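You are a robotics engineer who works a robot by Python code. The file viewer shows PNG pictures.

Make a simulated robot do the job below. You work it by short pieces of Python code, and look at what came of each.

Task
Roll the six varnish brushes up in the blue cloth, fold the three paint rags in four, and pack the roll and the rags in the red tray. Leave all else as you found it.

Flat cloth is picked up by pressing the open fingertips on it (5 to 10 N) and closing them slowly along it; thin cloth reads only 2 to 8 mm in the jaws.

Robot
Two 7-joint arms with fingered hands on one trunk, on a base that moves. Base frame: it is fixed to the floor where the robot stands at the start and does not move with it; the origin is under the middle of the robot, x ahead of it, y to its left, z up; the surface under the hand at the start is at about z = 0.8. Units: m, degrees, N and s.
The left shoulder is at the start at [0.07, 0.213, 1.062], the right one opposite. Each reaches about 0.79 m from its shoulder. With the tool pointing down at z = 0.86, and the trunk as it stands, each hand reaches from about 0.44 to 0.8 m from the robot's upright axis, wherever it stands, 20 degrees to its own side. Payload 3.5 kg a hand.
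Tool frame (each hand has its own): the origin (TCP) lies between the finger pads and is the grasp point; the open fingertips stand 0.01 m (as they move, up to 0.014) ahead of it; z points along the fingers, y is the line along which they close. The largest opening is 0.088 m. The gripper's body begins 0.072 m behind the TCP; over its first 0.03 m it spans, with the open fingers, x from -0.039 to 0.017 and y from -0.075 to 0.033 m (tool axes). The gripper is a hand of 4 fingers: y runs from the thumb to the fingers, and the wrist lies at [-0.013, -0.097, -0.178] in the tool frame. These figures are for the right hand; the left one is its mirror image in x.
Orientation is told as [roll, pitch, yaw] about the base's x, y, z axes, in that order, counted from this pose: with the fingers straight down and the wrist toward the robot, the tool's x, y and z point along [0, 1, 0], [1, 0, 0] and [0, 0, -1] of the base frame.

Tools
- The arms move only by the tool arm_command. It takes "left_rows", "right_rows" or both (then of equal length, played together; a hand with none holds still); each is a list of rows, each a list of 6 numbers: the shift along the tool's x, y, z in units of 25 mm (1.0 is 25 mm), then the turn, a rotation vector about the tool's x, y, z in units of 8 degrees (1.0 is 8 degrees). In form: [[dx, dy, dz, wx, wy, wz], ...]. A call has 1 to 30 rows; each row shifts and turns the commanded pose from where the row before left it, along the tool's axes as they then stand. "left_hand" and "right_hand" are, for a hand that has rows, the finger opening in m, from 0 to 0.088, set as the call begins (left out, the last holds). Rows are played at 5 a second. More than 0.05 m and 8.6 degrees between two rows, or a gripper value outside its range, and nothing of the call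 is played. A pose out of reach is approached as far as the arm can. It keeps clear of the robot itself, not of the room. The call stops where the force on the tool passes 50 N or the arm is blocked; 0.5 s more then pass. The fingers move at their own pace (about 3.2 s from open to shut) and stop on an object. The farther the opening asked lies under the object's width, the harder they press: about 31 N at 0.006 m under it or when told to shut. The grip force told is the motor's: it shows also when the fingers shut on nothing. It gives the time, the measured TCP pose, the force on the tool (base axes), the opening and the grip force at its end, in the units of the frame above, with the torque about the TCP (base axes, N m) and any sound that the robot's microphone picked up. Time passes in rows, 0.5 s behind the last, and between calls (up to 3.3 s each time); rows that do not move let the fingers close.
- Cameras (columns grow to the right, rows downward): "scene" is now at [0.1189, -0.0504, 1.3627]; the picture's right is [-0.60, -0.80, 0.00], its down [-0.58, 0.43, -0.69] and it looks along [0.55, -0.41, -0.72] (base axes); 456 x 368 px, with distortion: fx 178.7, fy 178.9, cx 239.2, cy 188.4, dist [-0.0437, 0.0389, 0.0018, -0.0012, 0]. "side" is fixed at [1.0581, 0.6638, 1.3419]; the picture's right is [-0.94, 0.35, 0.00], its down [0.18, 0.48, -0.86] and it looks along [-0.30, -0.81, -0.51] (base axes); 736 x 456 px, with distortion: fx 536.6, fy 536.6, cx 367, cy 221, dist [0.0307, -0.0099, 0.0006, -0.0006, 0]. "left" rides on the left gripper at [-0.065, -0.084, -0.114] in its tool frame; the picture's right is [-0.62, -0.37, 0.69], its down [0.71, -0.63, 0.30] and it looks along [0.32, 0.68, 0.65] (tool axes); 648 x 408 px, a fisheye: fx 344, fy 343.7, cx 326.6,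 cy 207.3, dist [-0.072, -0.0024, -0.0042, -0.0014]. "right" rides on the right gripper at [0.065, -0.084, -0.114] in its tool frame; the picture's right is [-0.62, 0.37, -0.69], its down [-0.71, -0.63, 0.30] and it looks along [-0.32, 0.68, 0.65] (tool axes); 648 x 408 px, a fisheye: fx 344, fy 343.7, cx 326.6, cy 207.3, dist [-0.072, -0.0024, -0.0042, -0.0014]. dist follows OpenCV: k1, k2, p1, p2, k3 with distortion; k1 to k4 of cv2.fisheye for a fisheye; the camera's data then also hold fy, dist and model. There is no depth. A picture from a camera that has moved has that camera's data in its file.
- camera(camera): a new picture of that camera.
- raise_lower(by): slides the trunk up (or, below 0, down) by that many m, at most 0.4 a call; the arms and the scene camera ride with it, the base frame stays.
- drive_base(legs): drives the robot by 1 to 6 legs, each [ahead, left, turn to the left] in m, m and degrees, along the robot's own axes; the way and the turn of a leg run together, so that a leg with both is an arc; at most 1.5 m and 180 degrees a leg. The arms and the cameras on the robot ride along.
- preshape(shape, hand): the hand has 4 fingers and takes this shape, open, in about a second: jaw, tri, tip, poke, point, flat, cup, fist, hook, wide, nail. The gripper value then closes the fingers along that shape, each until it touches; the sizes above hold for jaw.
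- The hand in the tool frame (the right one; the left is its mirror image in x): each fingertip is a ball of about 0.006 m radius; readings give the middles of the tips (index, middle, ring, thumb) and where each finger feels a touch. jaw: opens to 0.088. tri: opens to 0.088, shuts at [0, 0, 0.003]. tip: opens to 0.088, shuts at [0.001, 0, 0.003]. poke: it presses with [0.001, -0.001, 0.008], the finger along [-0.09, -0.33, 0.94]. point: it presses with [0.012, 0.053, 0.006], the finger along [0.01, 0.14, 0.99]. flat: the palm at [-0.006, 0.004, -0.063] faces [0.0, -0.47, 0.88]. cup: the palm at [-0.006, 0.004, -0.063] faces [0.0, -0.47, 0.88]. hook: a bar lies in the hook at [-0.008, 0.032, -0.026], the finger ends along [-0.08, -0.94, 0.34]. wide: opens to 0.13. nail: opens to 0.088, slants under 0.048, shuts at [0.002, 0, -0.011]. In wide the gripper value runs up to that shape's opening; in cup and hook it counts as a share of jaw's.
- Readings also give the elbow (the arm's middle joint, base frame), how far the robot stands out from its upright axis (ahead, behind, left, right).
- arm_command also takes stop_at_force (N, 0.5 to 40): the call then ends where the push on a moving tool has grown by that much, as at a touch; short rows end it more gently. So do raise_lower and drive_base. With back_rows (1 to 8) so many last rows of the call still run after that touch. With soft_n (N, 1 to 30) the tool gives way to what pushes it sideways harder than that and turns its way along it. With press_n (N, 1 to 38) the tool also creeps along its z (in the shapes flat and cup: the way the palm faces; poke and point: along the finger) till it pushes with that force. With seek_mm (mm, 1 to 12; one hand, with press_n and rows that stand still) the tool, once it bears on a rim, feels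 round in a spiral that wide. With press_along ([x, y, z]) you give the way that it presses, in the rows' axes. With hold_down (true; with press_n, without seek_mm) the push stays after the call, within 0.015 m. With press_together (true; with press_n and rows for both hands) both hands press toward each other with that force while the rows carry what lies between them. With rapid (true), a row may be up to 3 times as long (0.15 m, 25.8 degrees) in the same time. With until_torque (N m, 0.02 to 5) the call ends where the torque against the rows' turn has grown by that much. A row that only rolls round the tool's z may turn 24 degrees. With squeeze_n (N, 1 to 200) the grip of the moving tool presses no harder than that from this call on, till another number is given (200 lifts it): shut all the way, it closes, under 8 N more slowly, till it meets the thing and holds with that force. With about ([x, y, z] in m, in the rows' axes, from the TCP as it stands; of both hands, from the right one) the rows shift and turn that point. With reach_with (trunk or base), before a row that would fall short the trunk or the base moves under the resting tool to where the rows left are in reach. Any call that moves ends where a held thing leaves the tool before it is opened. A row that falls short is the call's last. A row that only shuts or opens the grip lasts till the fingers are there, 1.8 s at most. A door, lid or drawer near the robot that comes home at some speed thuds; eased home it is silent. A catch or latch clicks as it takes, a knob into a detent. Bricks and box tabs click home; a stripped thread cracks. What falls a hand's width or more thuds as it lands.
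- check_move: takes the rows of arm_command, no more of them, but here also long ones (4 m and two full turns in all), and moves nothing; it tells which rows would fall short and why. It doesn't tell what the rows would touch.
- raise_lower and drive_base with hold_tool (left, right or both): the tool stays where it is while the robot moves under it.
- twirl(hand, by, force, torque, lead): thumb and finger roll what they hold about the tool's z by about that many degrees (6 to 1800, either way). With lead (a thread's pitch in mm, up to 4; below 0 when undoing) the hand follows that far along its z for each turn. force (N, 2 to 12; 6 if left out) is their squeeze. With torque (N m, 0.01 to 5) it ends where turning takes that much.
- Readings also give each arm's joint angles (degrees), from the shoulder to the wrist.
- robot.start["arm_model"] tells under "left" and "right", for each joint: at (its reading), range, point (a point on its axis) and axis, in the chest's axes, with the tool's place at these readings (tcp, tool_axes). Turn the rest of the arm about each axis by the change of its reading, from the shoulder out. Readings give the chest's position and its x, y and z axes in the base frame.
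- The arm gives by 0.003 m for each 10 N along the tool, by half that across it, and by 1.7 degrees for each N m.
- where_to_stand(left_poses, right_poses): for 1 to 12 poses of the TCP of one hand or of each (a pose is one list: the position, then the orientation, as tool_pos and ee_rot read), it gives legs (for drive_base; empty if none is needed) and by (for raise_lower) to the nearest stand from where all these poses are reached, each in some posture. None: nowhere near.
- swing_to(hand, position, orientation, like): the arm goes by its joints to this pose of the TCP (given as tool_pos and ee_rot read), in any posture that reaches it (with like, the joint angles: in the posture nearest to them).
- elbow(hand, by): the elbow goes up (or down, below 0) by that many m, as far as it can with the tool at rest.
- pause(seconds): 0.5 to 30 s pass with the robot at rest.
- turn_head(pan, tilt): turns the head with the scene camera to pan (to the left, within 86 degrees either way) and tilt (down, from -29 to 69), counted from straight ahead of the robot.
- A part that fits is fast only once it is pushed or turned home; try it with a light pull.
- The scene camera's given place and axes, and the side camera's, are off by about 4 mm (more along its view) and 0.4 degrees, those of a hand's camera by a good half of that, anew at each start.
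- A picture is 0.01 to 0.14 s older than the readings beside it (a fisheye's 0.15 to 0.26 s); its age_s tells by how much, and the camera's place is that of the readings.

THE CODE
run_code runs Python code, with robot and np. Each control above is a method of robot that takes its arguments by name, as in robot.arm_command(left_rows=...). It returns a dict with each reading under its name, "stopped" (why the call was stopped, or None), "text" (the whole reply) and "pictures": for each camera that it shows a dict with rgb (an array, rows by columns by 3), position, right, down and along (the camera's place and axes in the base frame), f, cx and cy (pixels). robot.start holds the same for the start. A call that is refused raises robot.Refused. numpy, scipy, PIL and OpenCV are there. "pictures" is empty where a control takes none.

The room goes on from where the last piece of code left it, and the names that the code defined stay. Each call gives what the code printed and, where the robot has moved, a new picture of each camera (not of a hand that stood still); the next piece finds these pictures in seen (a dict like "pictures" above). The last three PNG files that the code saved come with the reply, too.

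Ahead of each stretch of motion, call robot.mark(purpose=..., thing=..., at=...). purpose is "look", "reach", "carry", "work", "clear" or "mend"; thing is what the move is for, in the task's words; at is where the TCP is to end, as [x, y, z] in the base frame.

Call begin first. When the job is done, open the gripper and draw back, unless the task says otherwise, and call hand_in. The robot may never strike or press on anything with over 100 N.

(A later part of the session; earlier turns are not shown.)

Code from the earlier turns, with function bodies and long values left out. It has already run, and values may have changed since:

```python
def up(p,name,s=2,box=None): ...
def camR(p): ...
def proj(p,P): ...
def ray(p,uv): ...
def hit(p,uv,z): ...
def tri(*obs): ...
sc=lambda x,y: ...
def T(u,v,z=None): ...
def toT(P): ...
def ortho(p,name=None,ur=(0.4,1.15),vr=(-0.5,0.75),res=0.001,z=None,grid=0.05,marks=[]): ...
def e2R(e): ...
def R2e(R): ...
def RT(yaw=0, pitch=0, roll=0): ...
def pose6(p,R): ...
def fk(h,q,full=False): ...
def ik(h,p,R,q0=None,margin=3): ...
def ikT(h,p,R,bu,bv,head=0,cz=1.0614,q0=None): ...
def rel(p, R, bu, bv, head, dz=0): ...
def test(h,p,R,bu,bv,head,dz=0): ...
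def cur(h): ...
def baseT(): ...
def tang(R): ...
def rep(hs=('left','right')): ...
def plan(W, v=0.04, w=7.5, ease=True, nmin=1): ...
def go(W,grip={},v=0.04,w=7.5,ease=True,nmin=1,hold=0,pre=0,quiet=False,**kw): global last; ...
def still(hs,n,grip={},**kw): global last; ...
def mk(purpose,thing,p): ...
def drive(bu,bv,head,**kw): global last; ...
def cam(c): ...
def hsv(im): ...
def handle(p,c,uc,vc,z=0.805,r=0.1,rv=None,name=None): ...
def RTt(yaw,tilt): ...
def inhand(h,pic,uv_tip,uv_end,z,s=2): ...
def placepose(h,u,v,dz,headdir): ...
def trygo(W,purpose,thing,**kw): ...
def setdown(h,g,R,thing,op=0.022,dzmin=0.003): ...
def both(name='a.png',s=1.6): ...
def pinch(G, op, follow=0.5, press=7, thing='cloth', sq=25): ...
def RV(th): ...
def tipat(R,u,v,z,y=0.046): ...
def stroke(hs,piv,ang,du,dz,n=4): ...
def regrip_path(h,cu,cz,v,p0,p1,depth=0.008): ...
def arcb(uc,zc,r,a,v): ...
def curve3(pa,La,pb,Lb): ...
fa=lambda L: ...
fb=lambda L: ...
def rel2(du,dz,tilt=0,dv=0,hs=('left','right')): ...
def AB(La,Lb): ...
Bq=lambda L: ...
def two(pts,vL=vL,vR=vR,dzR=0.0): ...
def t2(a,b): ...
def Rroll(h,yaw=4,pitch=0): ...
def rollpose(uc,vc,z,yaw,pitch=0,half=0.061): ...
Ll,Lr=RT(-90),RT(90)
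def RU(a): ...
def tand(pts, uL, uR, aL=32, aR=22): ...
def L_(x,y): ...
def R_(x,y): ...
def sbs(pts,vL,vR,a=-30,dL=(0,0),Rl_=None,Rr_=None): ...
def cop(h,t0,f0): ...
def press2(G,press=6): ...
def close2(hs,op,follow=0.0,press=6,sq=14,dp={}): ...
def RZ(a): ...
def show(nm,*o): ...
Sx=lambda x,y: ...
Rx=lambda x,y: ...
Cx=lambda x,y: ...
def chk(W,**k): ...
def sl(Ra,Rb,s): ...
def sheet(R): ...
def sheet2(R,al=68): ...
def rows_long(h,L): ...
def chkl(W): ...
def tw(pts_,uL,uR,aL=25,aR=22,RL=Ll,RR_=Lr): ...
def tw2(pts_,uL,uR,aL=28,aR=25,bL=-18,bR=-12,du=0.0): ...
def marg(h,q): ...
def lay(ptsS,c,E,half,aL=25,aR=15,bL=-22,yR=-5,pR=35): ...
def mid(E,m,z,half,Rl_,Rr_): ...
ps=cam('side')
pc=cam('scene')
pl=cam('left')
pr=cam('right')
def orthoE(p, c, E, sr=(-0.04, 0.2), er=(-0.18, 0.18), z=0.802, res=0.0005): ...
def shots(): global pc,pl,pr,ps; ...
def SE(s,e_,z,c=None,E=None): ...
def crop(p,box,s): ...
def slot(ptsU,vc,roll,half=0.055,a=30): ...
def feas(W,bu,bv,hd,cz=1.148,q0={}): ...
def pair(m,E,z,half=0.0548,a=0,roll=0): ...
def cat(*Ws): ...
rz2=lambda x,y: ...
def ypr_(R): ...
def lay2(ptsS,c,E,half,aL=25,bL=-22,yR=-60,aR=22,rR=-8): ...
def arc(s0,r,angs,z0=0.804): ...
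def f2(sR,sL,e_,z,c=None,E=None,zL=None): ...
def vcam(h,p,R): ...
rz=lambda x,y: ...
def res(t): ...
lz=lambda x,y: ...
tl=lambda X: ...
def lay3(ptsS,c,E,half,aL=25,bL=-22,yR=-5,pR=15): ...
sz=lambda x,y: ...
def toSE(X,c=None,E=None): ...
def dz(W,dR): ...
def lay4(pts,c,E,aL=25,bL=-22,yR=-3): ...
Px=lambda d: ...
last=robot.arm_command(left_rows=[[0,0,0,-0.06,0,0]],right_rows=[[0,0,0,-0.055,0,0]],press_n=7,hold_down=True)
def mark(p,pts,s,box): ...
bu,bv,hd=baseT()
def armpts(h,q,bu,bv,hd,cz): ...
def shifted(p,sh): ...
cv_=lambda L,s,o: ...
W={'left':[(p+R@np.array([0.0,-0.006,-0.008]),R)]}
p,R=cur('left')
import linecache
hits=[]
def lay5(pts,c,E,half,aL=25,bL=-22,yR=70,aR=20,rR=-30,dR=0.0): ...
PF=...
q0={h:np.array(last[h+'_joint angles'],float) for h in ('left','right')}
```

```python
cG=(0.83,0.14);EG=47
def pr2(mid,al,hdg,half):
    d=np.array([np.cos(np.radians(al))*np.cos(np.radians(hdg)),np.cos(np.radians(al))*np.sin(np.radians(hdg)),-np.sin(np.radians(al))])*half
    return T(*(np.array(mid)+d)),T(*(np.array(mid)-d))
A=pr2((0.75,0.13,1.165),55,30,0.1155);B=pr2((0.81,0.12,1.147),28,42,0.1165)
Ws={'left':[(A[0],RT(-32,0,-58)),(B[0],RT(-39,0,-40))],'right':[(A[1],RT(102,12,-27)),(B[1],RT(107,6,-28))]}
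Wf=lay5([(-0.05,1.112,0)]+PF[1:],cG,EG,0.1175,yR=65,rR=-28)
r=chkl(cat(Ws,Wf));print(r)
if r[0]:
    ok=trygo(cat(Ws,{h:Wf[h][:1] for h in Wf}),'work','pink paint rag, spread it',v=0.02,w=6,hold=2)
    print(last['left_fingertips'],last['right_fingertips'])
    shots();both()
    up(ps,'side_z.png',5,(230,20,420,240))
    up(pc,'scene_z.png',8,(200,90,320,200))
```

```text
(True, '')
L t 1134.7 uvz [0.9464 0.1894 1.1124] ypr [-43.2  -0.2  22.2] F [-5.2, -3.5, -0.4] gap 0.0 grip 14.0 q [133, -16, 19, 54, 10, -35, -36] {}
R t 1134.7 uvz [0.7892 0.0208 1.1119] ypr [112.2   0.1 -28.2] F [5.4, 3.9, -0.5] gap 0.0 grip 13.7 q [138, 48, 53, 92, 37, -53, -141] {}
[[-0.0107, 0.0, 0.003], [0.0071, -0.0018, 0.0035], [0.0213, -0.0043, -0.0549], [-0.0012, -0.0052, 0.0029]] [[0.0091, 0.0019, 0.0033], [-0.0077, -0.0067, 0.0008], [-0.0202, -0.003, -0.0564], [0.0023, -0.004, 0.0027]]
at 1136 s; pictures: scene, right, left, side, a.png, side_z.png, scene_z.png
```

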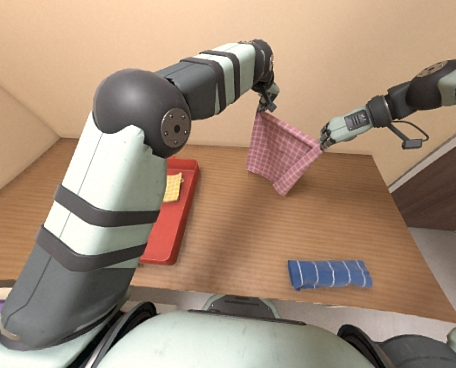

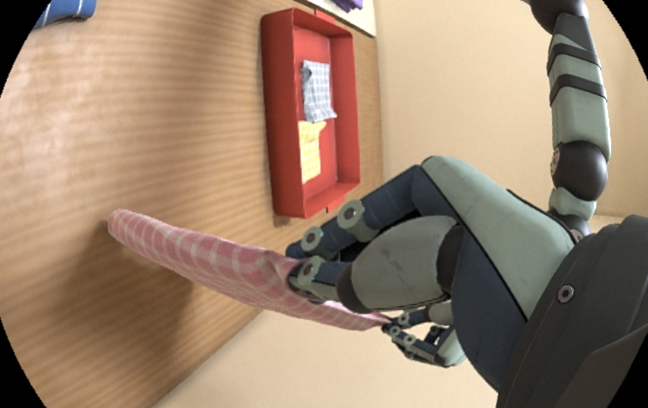

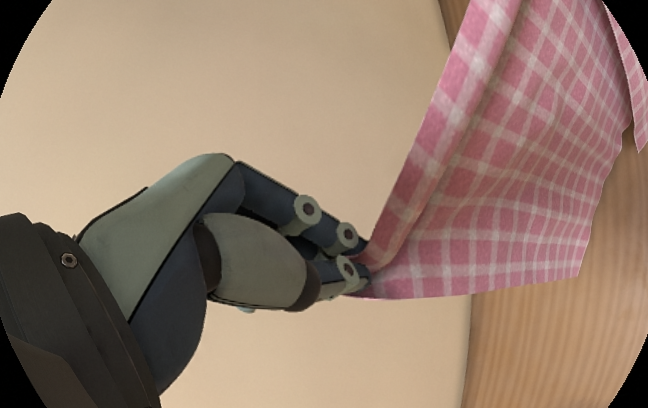

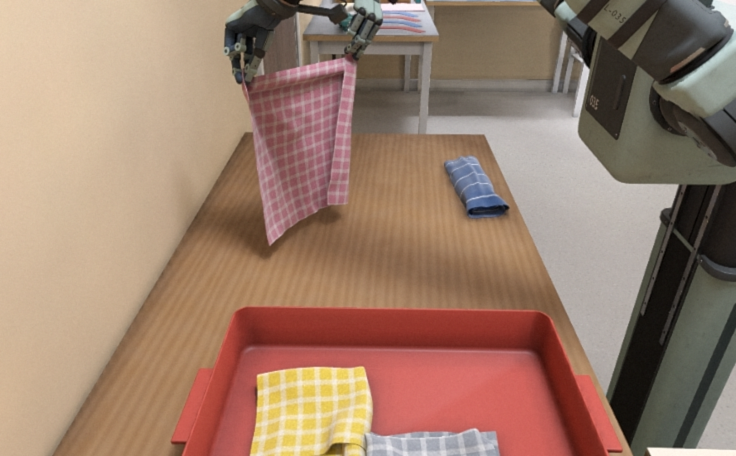

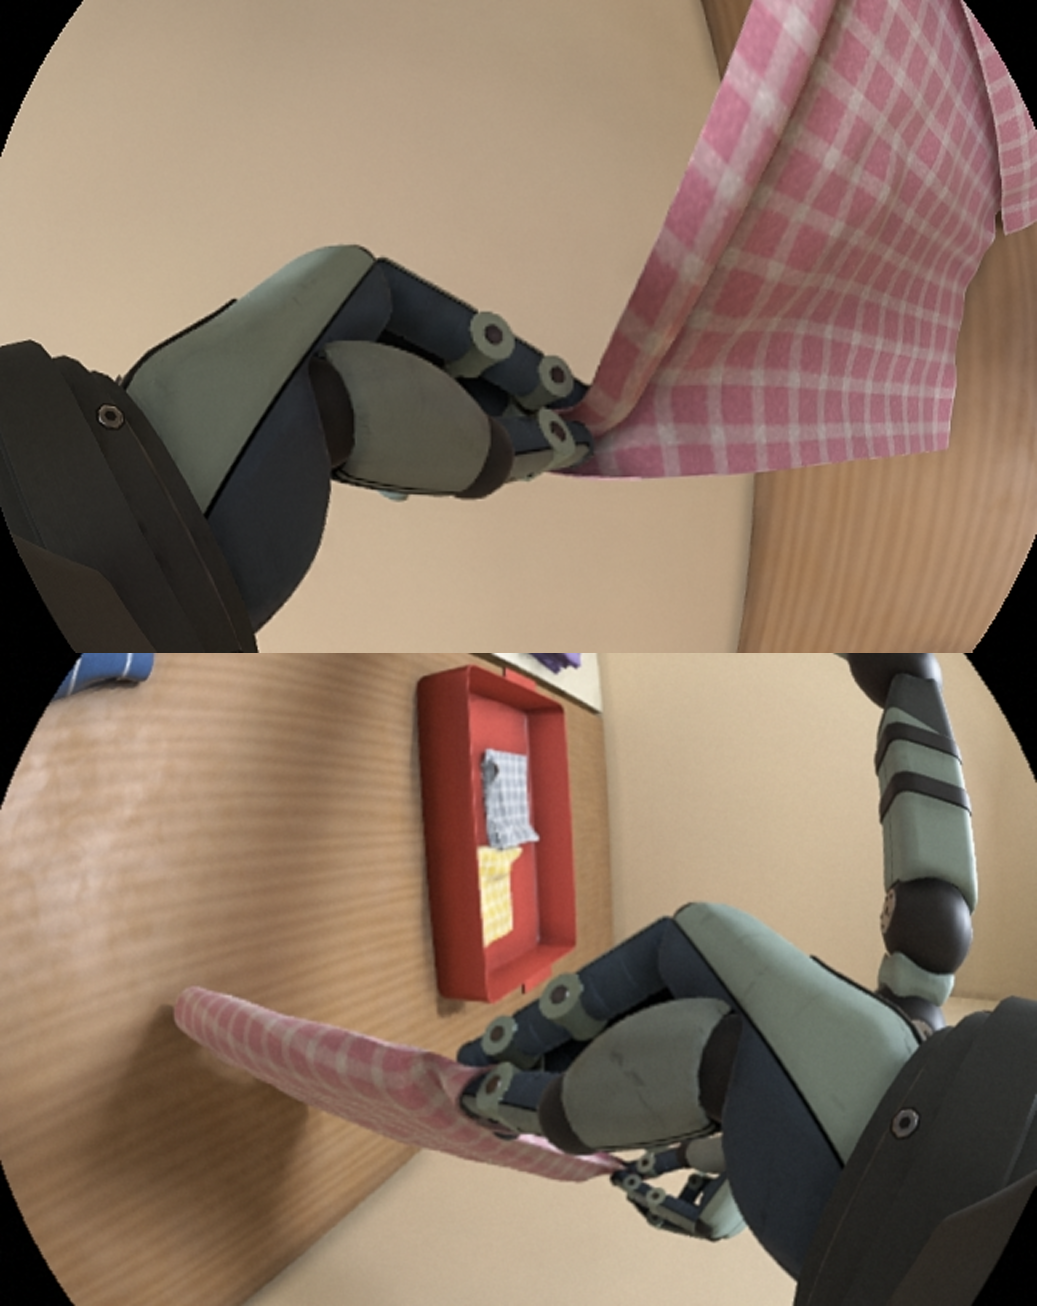

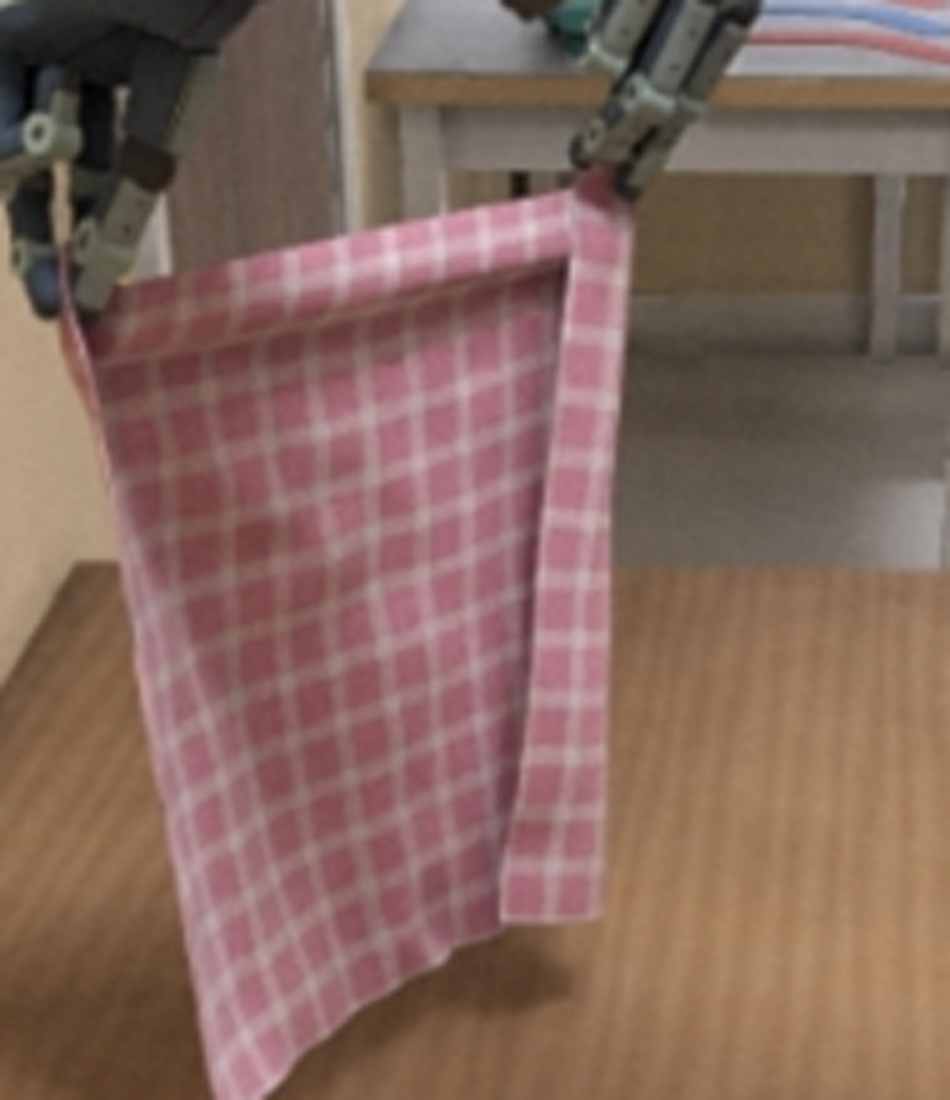

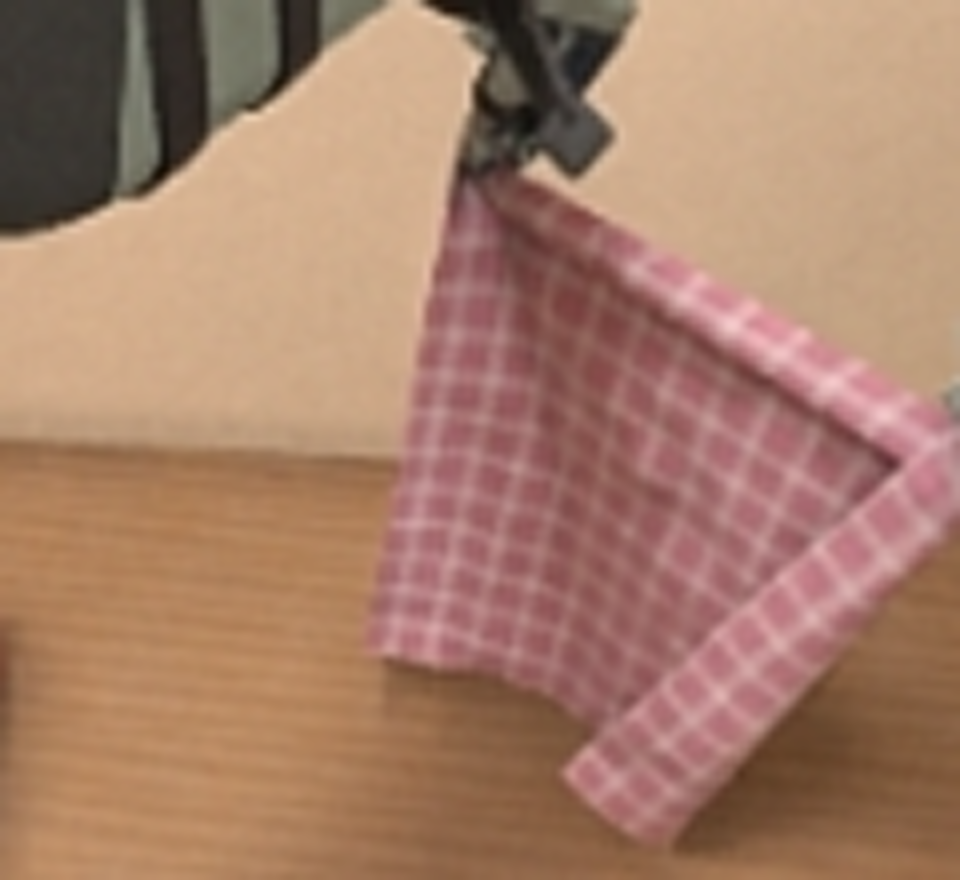

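```python
acc=np.mean([cam('side')['rgb'].astype(float) for i in range(4)],0).astype(np.uint8)
up(acc,'s.png',14,(315,25,385,100))
up(pr,'r.png',7,(220,215,400,345))
up(pc,'c.png',14,(295,115,355,170))
q0={h:np.array(last[h+'_joint angles'],float) for h in ('left','right')}
for yR,rR in ((65,-50),(65,-70),(80,-50),(80,-70),(90,-60),(50,-70)):
    o=feas(lay5(PF,cG,EG,0.122,yR=yR,rR=rR),bu,bv,hd,1.147,q0)
    print(yR,rR,[round(float(x[0]),2) for x in o['right']],o['right'][0][1].round().astype(int),o['right'][3][1].round().astype(int),o['right'][6][1].round().astype(int))
```

```text
65 -50 [0.0, 0.0, 0.0, 15.03, 0.0, 0.0, 0.0, 0.0] [ 137   65   53  107   26  -37 -150] [  32   51  144  141   55   13 -161] [  59   64   88  107   12  -23 -169]
65 -70 [0.0, 0.0, 18.83, 44.77, 26.21, 0.0, 0.0, 0.0] [ 133   76   51  116   11  -26 -164] [ 122    1  -13  141  -81   16 -169] [  91   28   -2  102  -81   -2 -159]
80 -50 [0.0, 0.0, 0.0, 0.0, 0.0, 0.0, 0.0, 0.0] [ 134   59   52   96   24  -55 -161] [ 110   58   47  138    5   -2 -166] [  85   54   49   96  -12  -42 -164]
80 -70 [0.0, 0.0, 8.82, 35.94, 15.3, 0.0, 0.0, 0.0] [ 127   70   53  103    7  -47 -168] [ 120    4  -16  132  -81   -2 -169] [  86   32    5   86  -81  -22 -152]
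90 -60 [0.0, 0.0, 0.0, 5.74, 0.0, 0.0, 0.0, 0.0] [ 128   61   53   92   14  -64 -169] [ 121    1  -18  130  -81   -8 -169] [  86   30    7   75  -81  -35 -138]
50 -70 [0.0, 3.39, 44.41, 58.86, 33.7, 5.12, 0.0, 0.0] [ 136   77   51  126   15   -3 -157] [ 118    0   -7  141  -81   33 -169] [  93   26   -3  114  -81   16 -165]
at 1140 s; pictures: s.png, r.png, c.png
```

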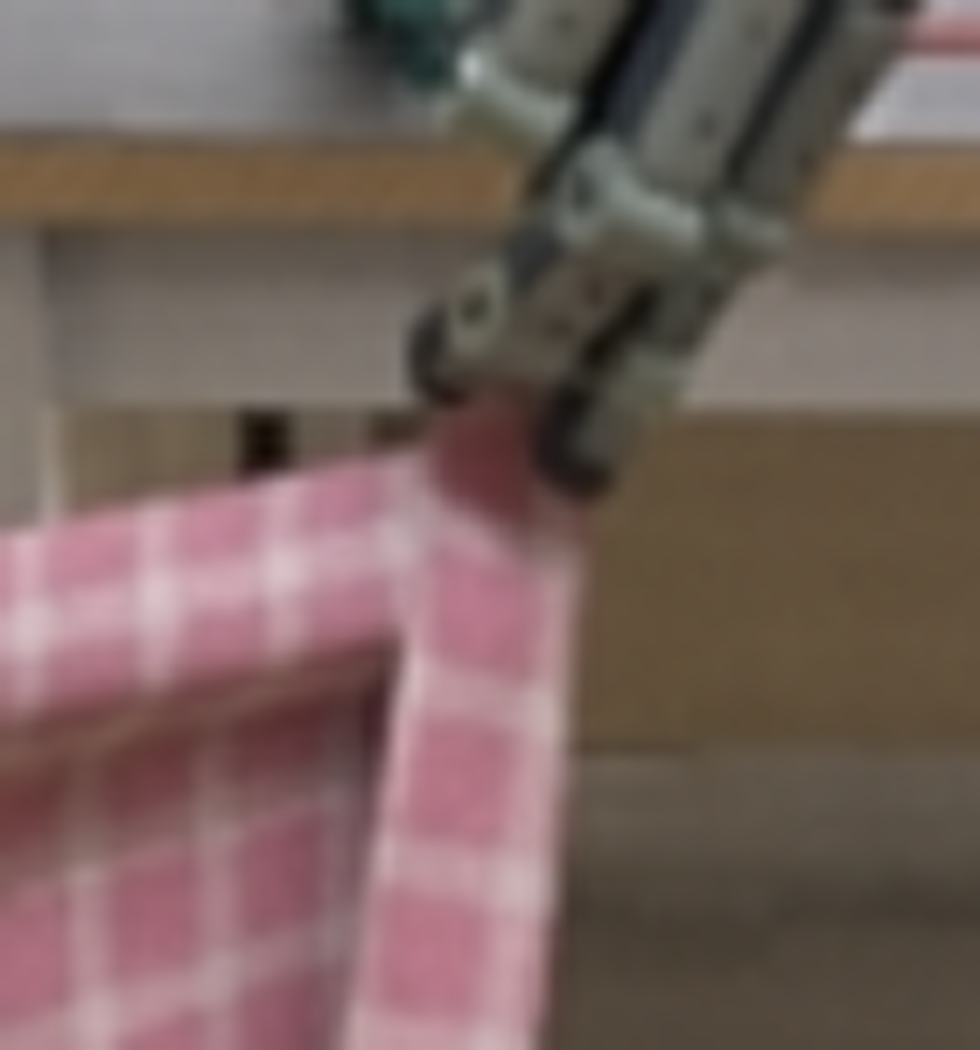

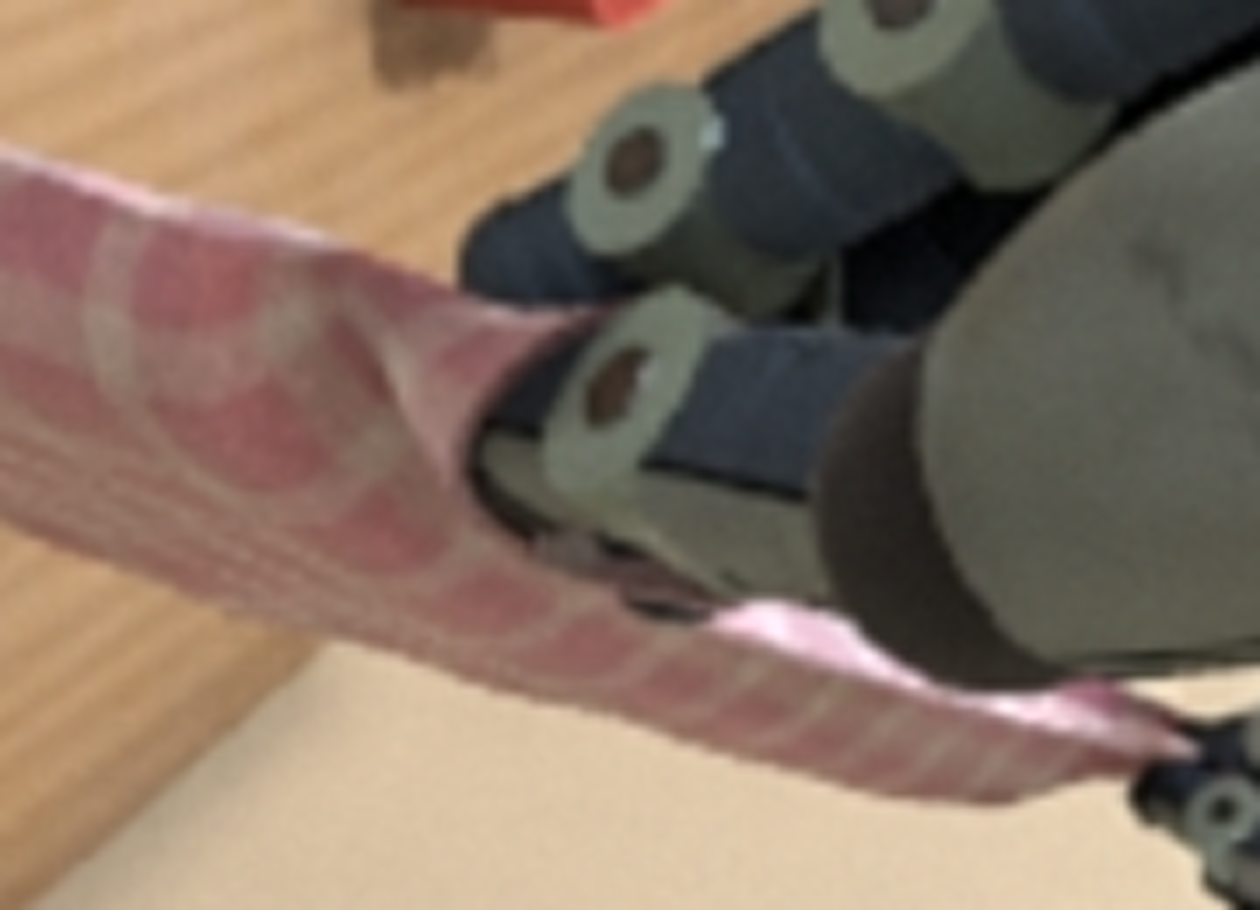

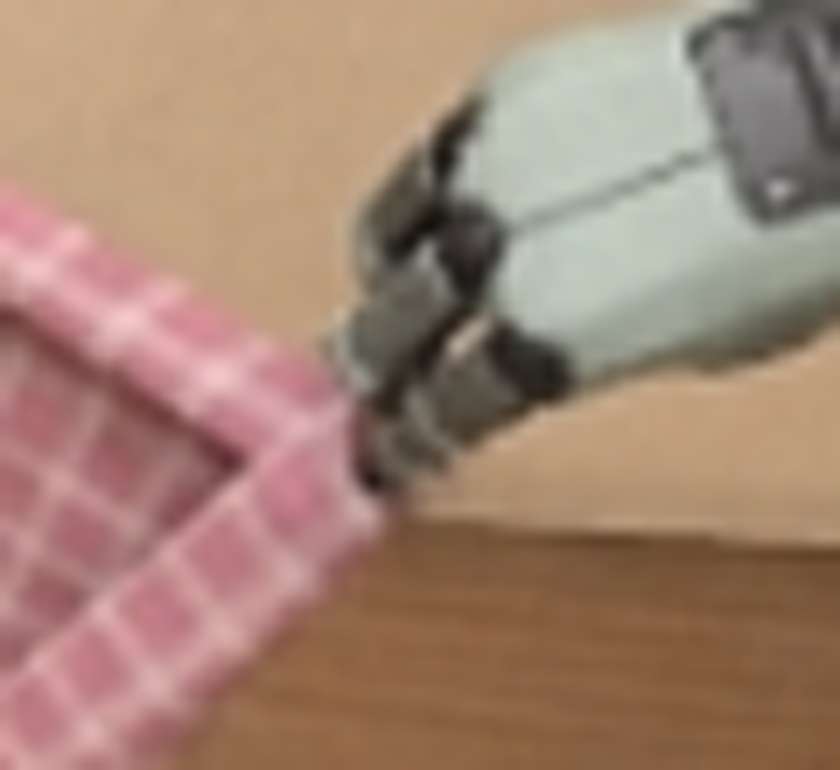

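```python
W={'right':[(SE(-0.05,-0.114,1.108),RZ(EG)@RT(78,0,-50)),(SE(-0.05,-0.119,1.105),RZ(EG)@RT(85,0,-72))]}
print(chk(W,v=0.01,w=5))
ok=trygo(W,'mend','pink paint rag, straighten its side edge',v=0.01,w=5,hold=3)
rep(['left']);print(last['left_fingertips'],last['right_fingertips'])
shots();both()
up(ps,'side_z.png',5,(230,20,420,250))
up(pc,'scene_z.png',8,(230,90,350,210))
```

```text
(True, '')
R t 1144.3 uvz [0.7836 0.0199 1.1059] ypr [132.    0.2 -71.7] F [2.6, 2.7, -1.6] gap 0.0 grip 14.1 q [123, 70, 56, 102, 6, -52, -171] {}
L t 1144.3 uvz [0.9469 0.1905 1.1115] ypr [-43.2  -0.3  22.1] F [-2.3, -1.4, -0.4] gap 0.0 grip 13.9 q [133, -16, 19, 54, 10, -35, -36] {}
[[-0.0107, 0.0, 0.003], [0.0071, -0.0018, 0.0035], [0.0213, -0.0043, -0.0549], [-0.0012, -0.0052, 0.0029]] [[0.0086, 0.0014, 0.0044], [-0.008, -0.0086, -0.0008], [-0.0202, -0.003, -0.0564], [0.0026, -0.0042, 0.0031]]
at 1144 s; pictures: scene, right, side, a.png, side_z.png, scene_z.png
```

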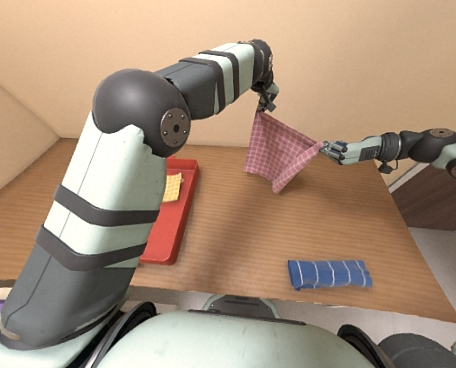

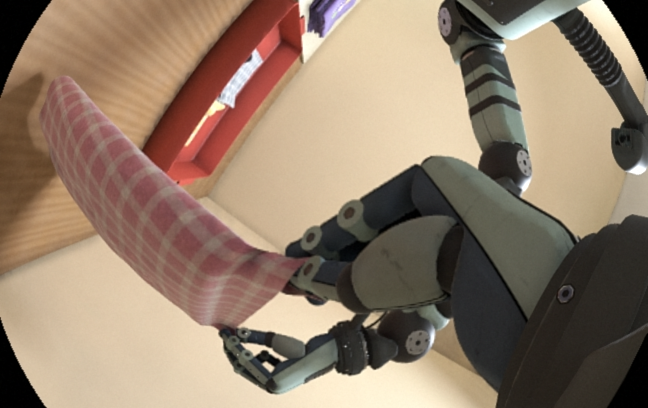

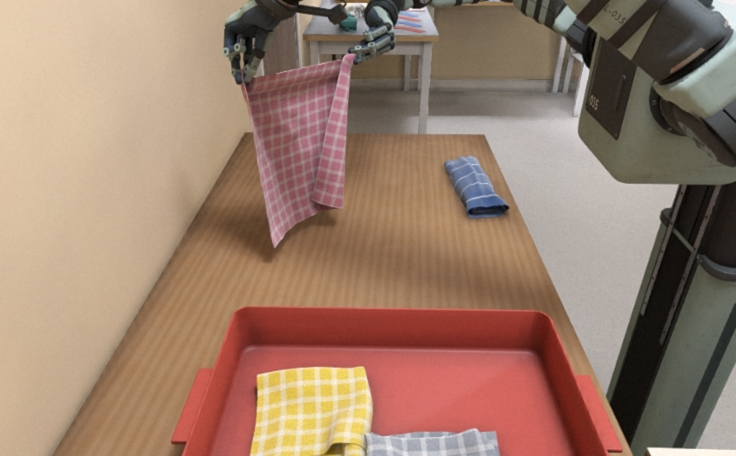

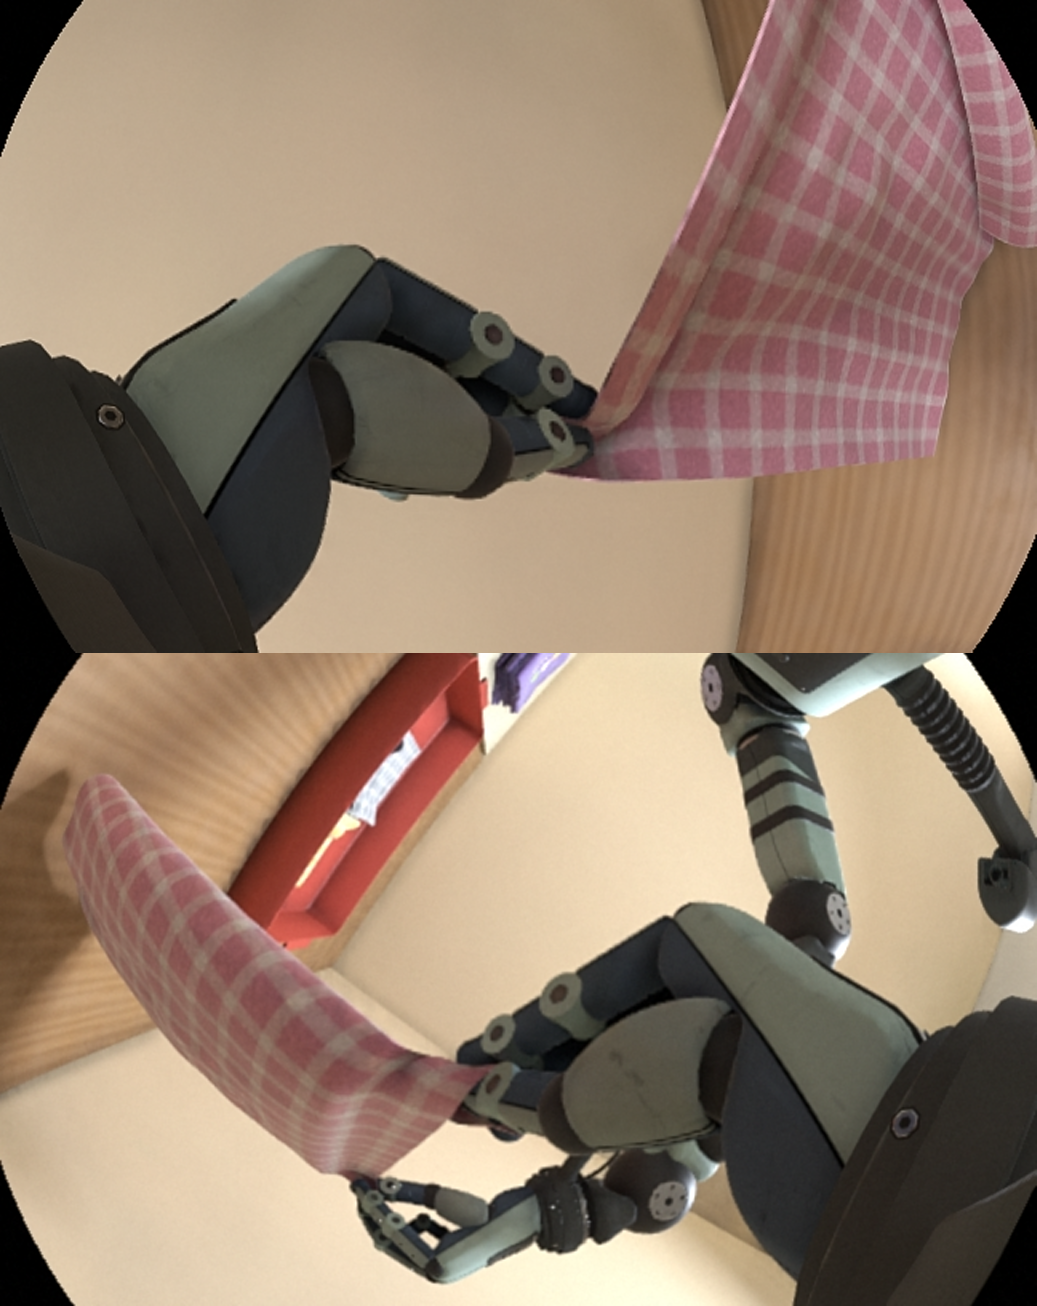

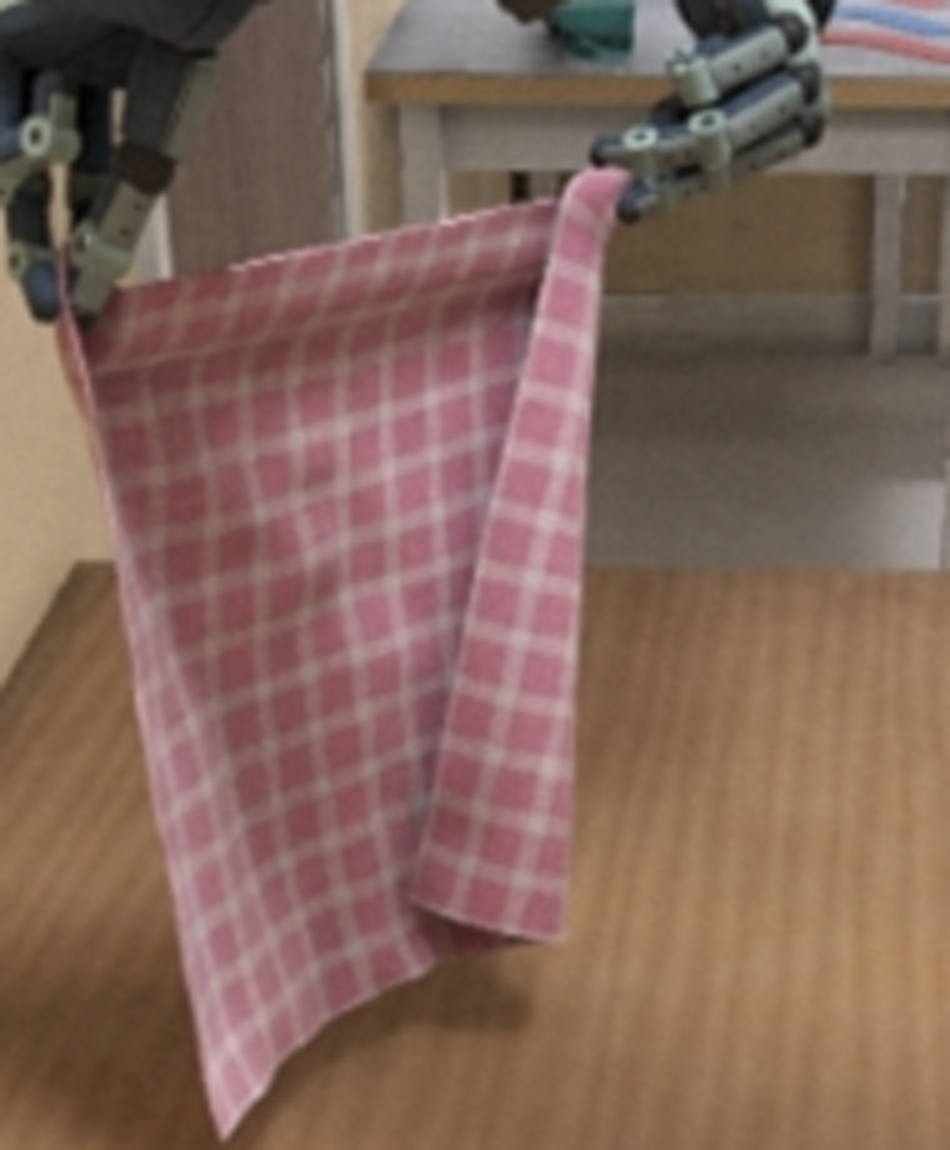

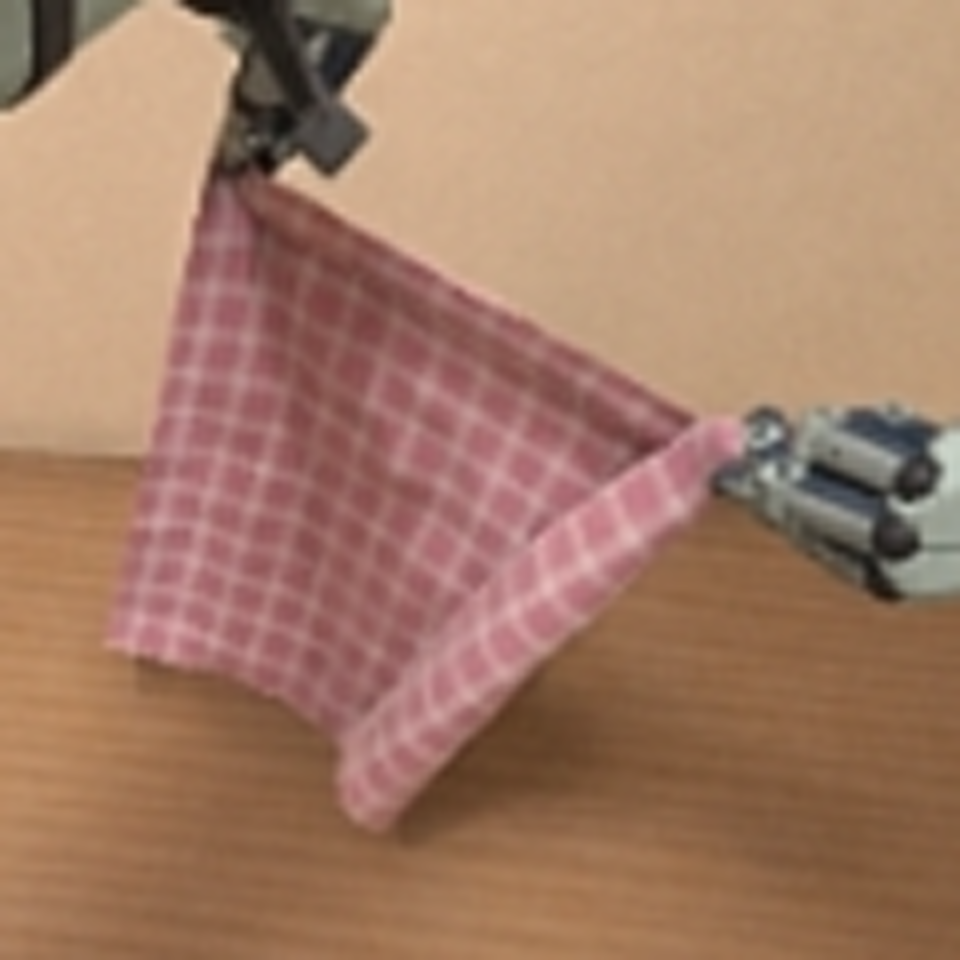

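```python
A=pr2((0.81,0.135,1.15),-27,52,0.113)
W1={'left':[(A[0],RT(-44,4,19)),(T(0.76,0.23,1.275),RT(-45,8,15))],'right':[(A[1],RT(115,5,-45)),(T(0.705,0.115,1.095),RT(95,12,-20))]}
print([np.linalg.norm(a[0]-b[0]).round(3) for a,b in zip(W1['right'],W1['left'])])
W2={'right':[(T(0.705,0.09,1.10),RT(90,12,-15)),(T(0.73,0.03,1.08),RT(45,8,25)),(T(0.77,0.06,1.04),RT(0,0,70))]}
print(chkl({'left':W1['left']+W1['left'][-1:]*3,'right':W1['right']+W2['right']}))
```

```text
[np.float64(0.226), np.float64(0.221)]
(True, '')
at 1144 s; pictures: scene, side
```

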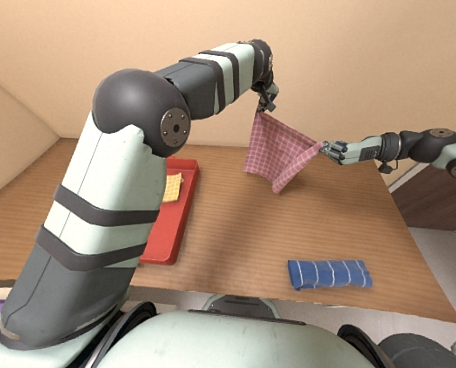

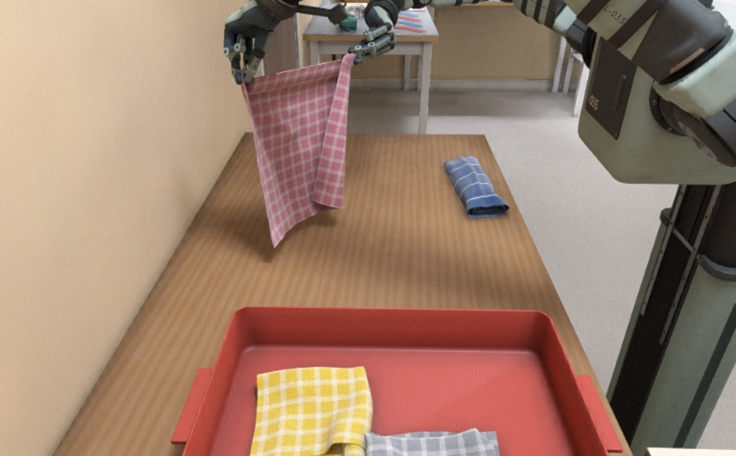

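```python
ok=trygo(W1,'mend','pink paint rag',v=0.02,w=6,hold=1)
print(last['left_fingertips'],last['right_fingertips'])
shots()
up(ps,'side_z.png',4,(280,0,480,240))
up(pc,'scene_z.png',6,(200,70,340,230))
```

```text
L t 1147.6 uvz [0.7591 0.2297 1.2742] ypr [-45.    8.1  15.3] F [-2.3, -2.5, -3.4] gap 0.0 grip 13.9 q [170, 12, 44, 95, 26, -34, -38] {}
R t 1147.6 uvz [0.7046 0.1143 1.0959] ypr [ 95.3  12.1 -20.6] F [2.0, 2.8, 2.0] gap 0.0 grip 14.2 q [133, 57, 66, 121, 31, -28, -103] {}
[[-0.0107, 0.0, 0.003], [0.0071, -0.0018, 0.0035], [0.0213, -0.0043, -0.0549], [-0.0012, -0.0052, 0.0029]] [[0.0086, 0.0014, 0.0044], [-0.008, -0.0086, -0.0008], [-0.0202, -0.003, -0.0564], [0.0034, -0.0037, 0.0022]]
at 1149 s; pictures: scene, right, left, side, side_z.png, scene_z.png
```

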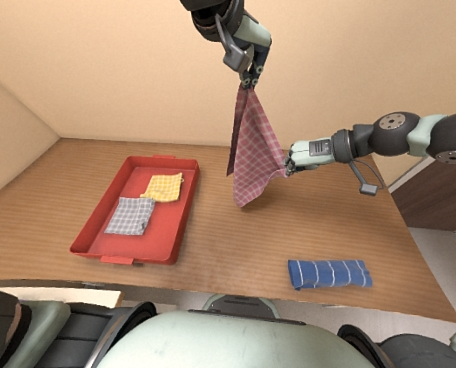

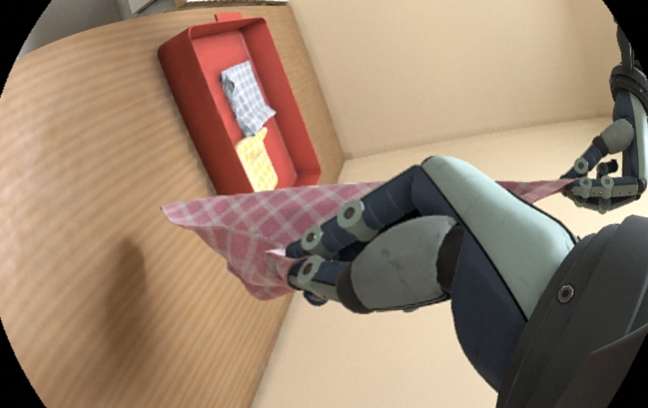

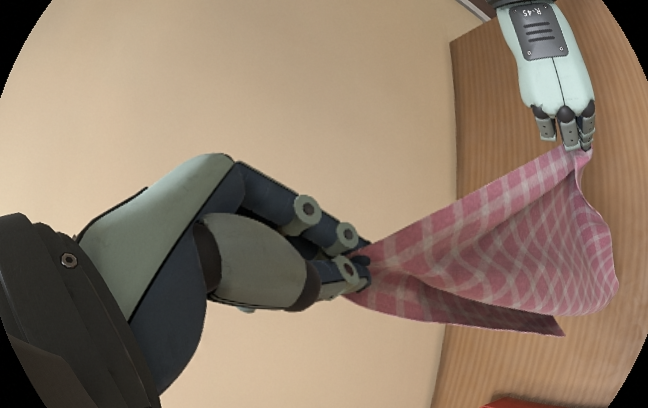

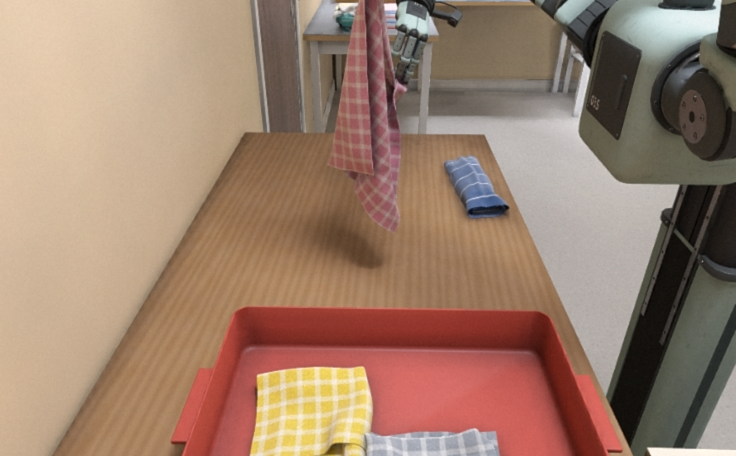

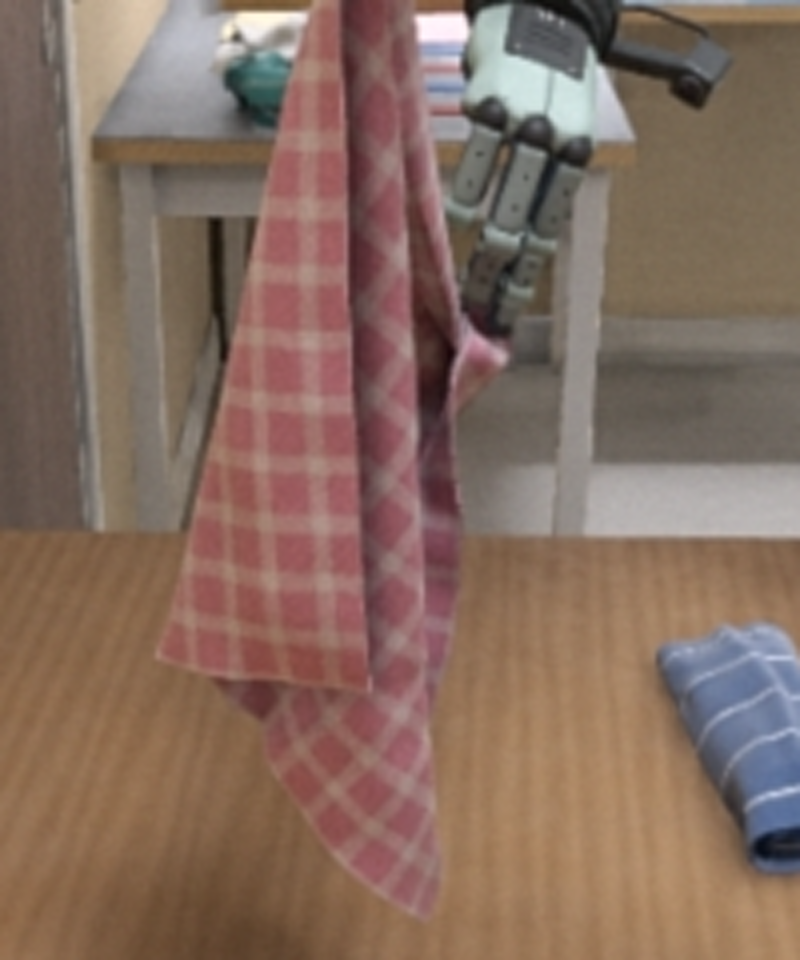

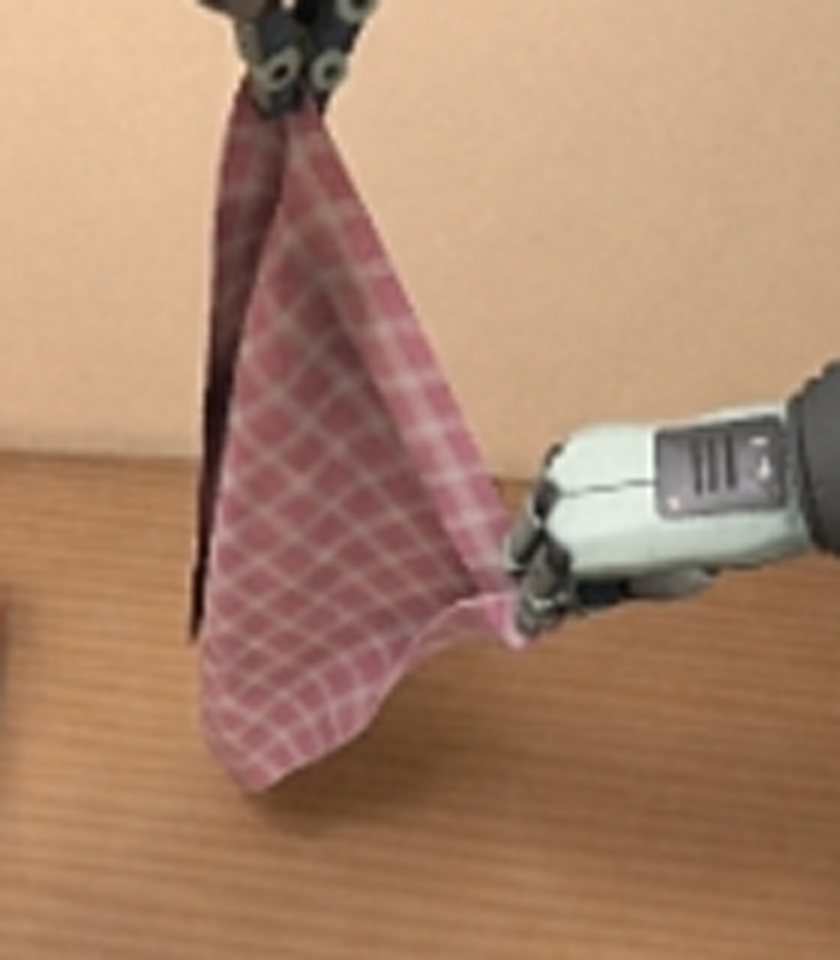

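```python
Rr_=cur('right')[1]
ok=trygo({'right':[(T(0.722,0.145,1.075),Rr_)]},'mend','pink paint rag',v=0.014)
W2={'right':[(T(0.715,0.115,1.09),RT(90,12,-15)),(T(0.72,0.05,1.08),RT(45,8,25)),(T(0.745,0.07,1.045),RT(0,0,70))]}
ok=trygo(W2,'mend','pink paint rag',grip={'right':0.04},v=[0.008,0.02,0.02],w=7,pre=2)
rep(['left']);print(last['left_fingertips'])
shots()
up(ps,'side_z.png',4,(280,0,480,240))
up(pc,'scene_z.png',6,(200,70,340,230))
both()
```

```text
R t 1152.4 uvz [0.7219 0.1459 1.0752] ypr [ 95.2  12.  -20.6] F [1.4, 2.7, 3.5] gap 0.0 grip 13.9 q [129, 50, 65, 118, 26, -23, -103] {}
R t 1158.7 uvz [0.7444 0.0693 1.0438] ypr [-0.1 -0.4 70. ] F [1.5, 2.8, -0.5] gap 0.0408 grip 0.1 q [109, 77, 60, 124, 4, -5, -17] {}
L t 1158.7 uvz [0.7593 0.2305 1.2749] ypr [-45.    8.1  15.2] F [-1.2, -1.0, -0.6] gap 0.0 grip 13.9 q [170, 12, 44, 94, 26, -34, -38] {}
[[-0.0097, 0.0002, 0.0027], [0.0071, -0.0018, 0.0035], [0.0213, -0.0043, -0.0549], [-0.0012, -0.0052, 0.0029]]
at 1160 s; pictures: scene, right, side, side_z.png, scene_z.png, a.png
```

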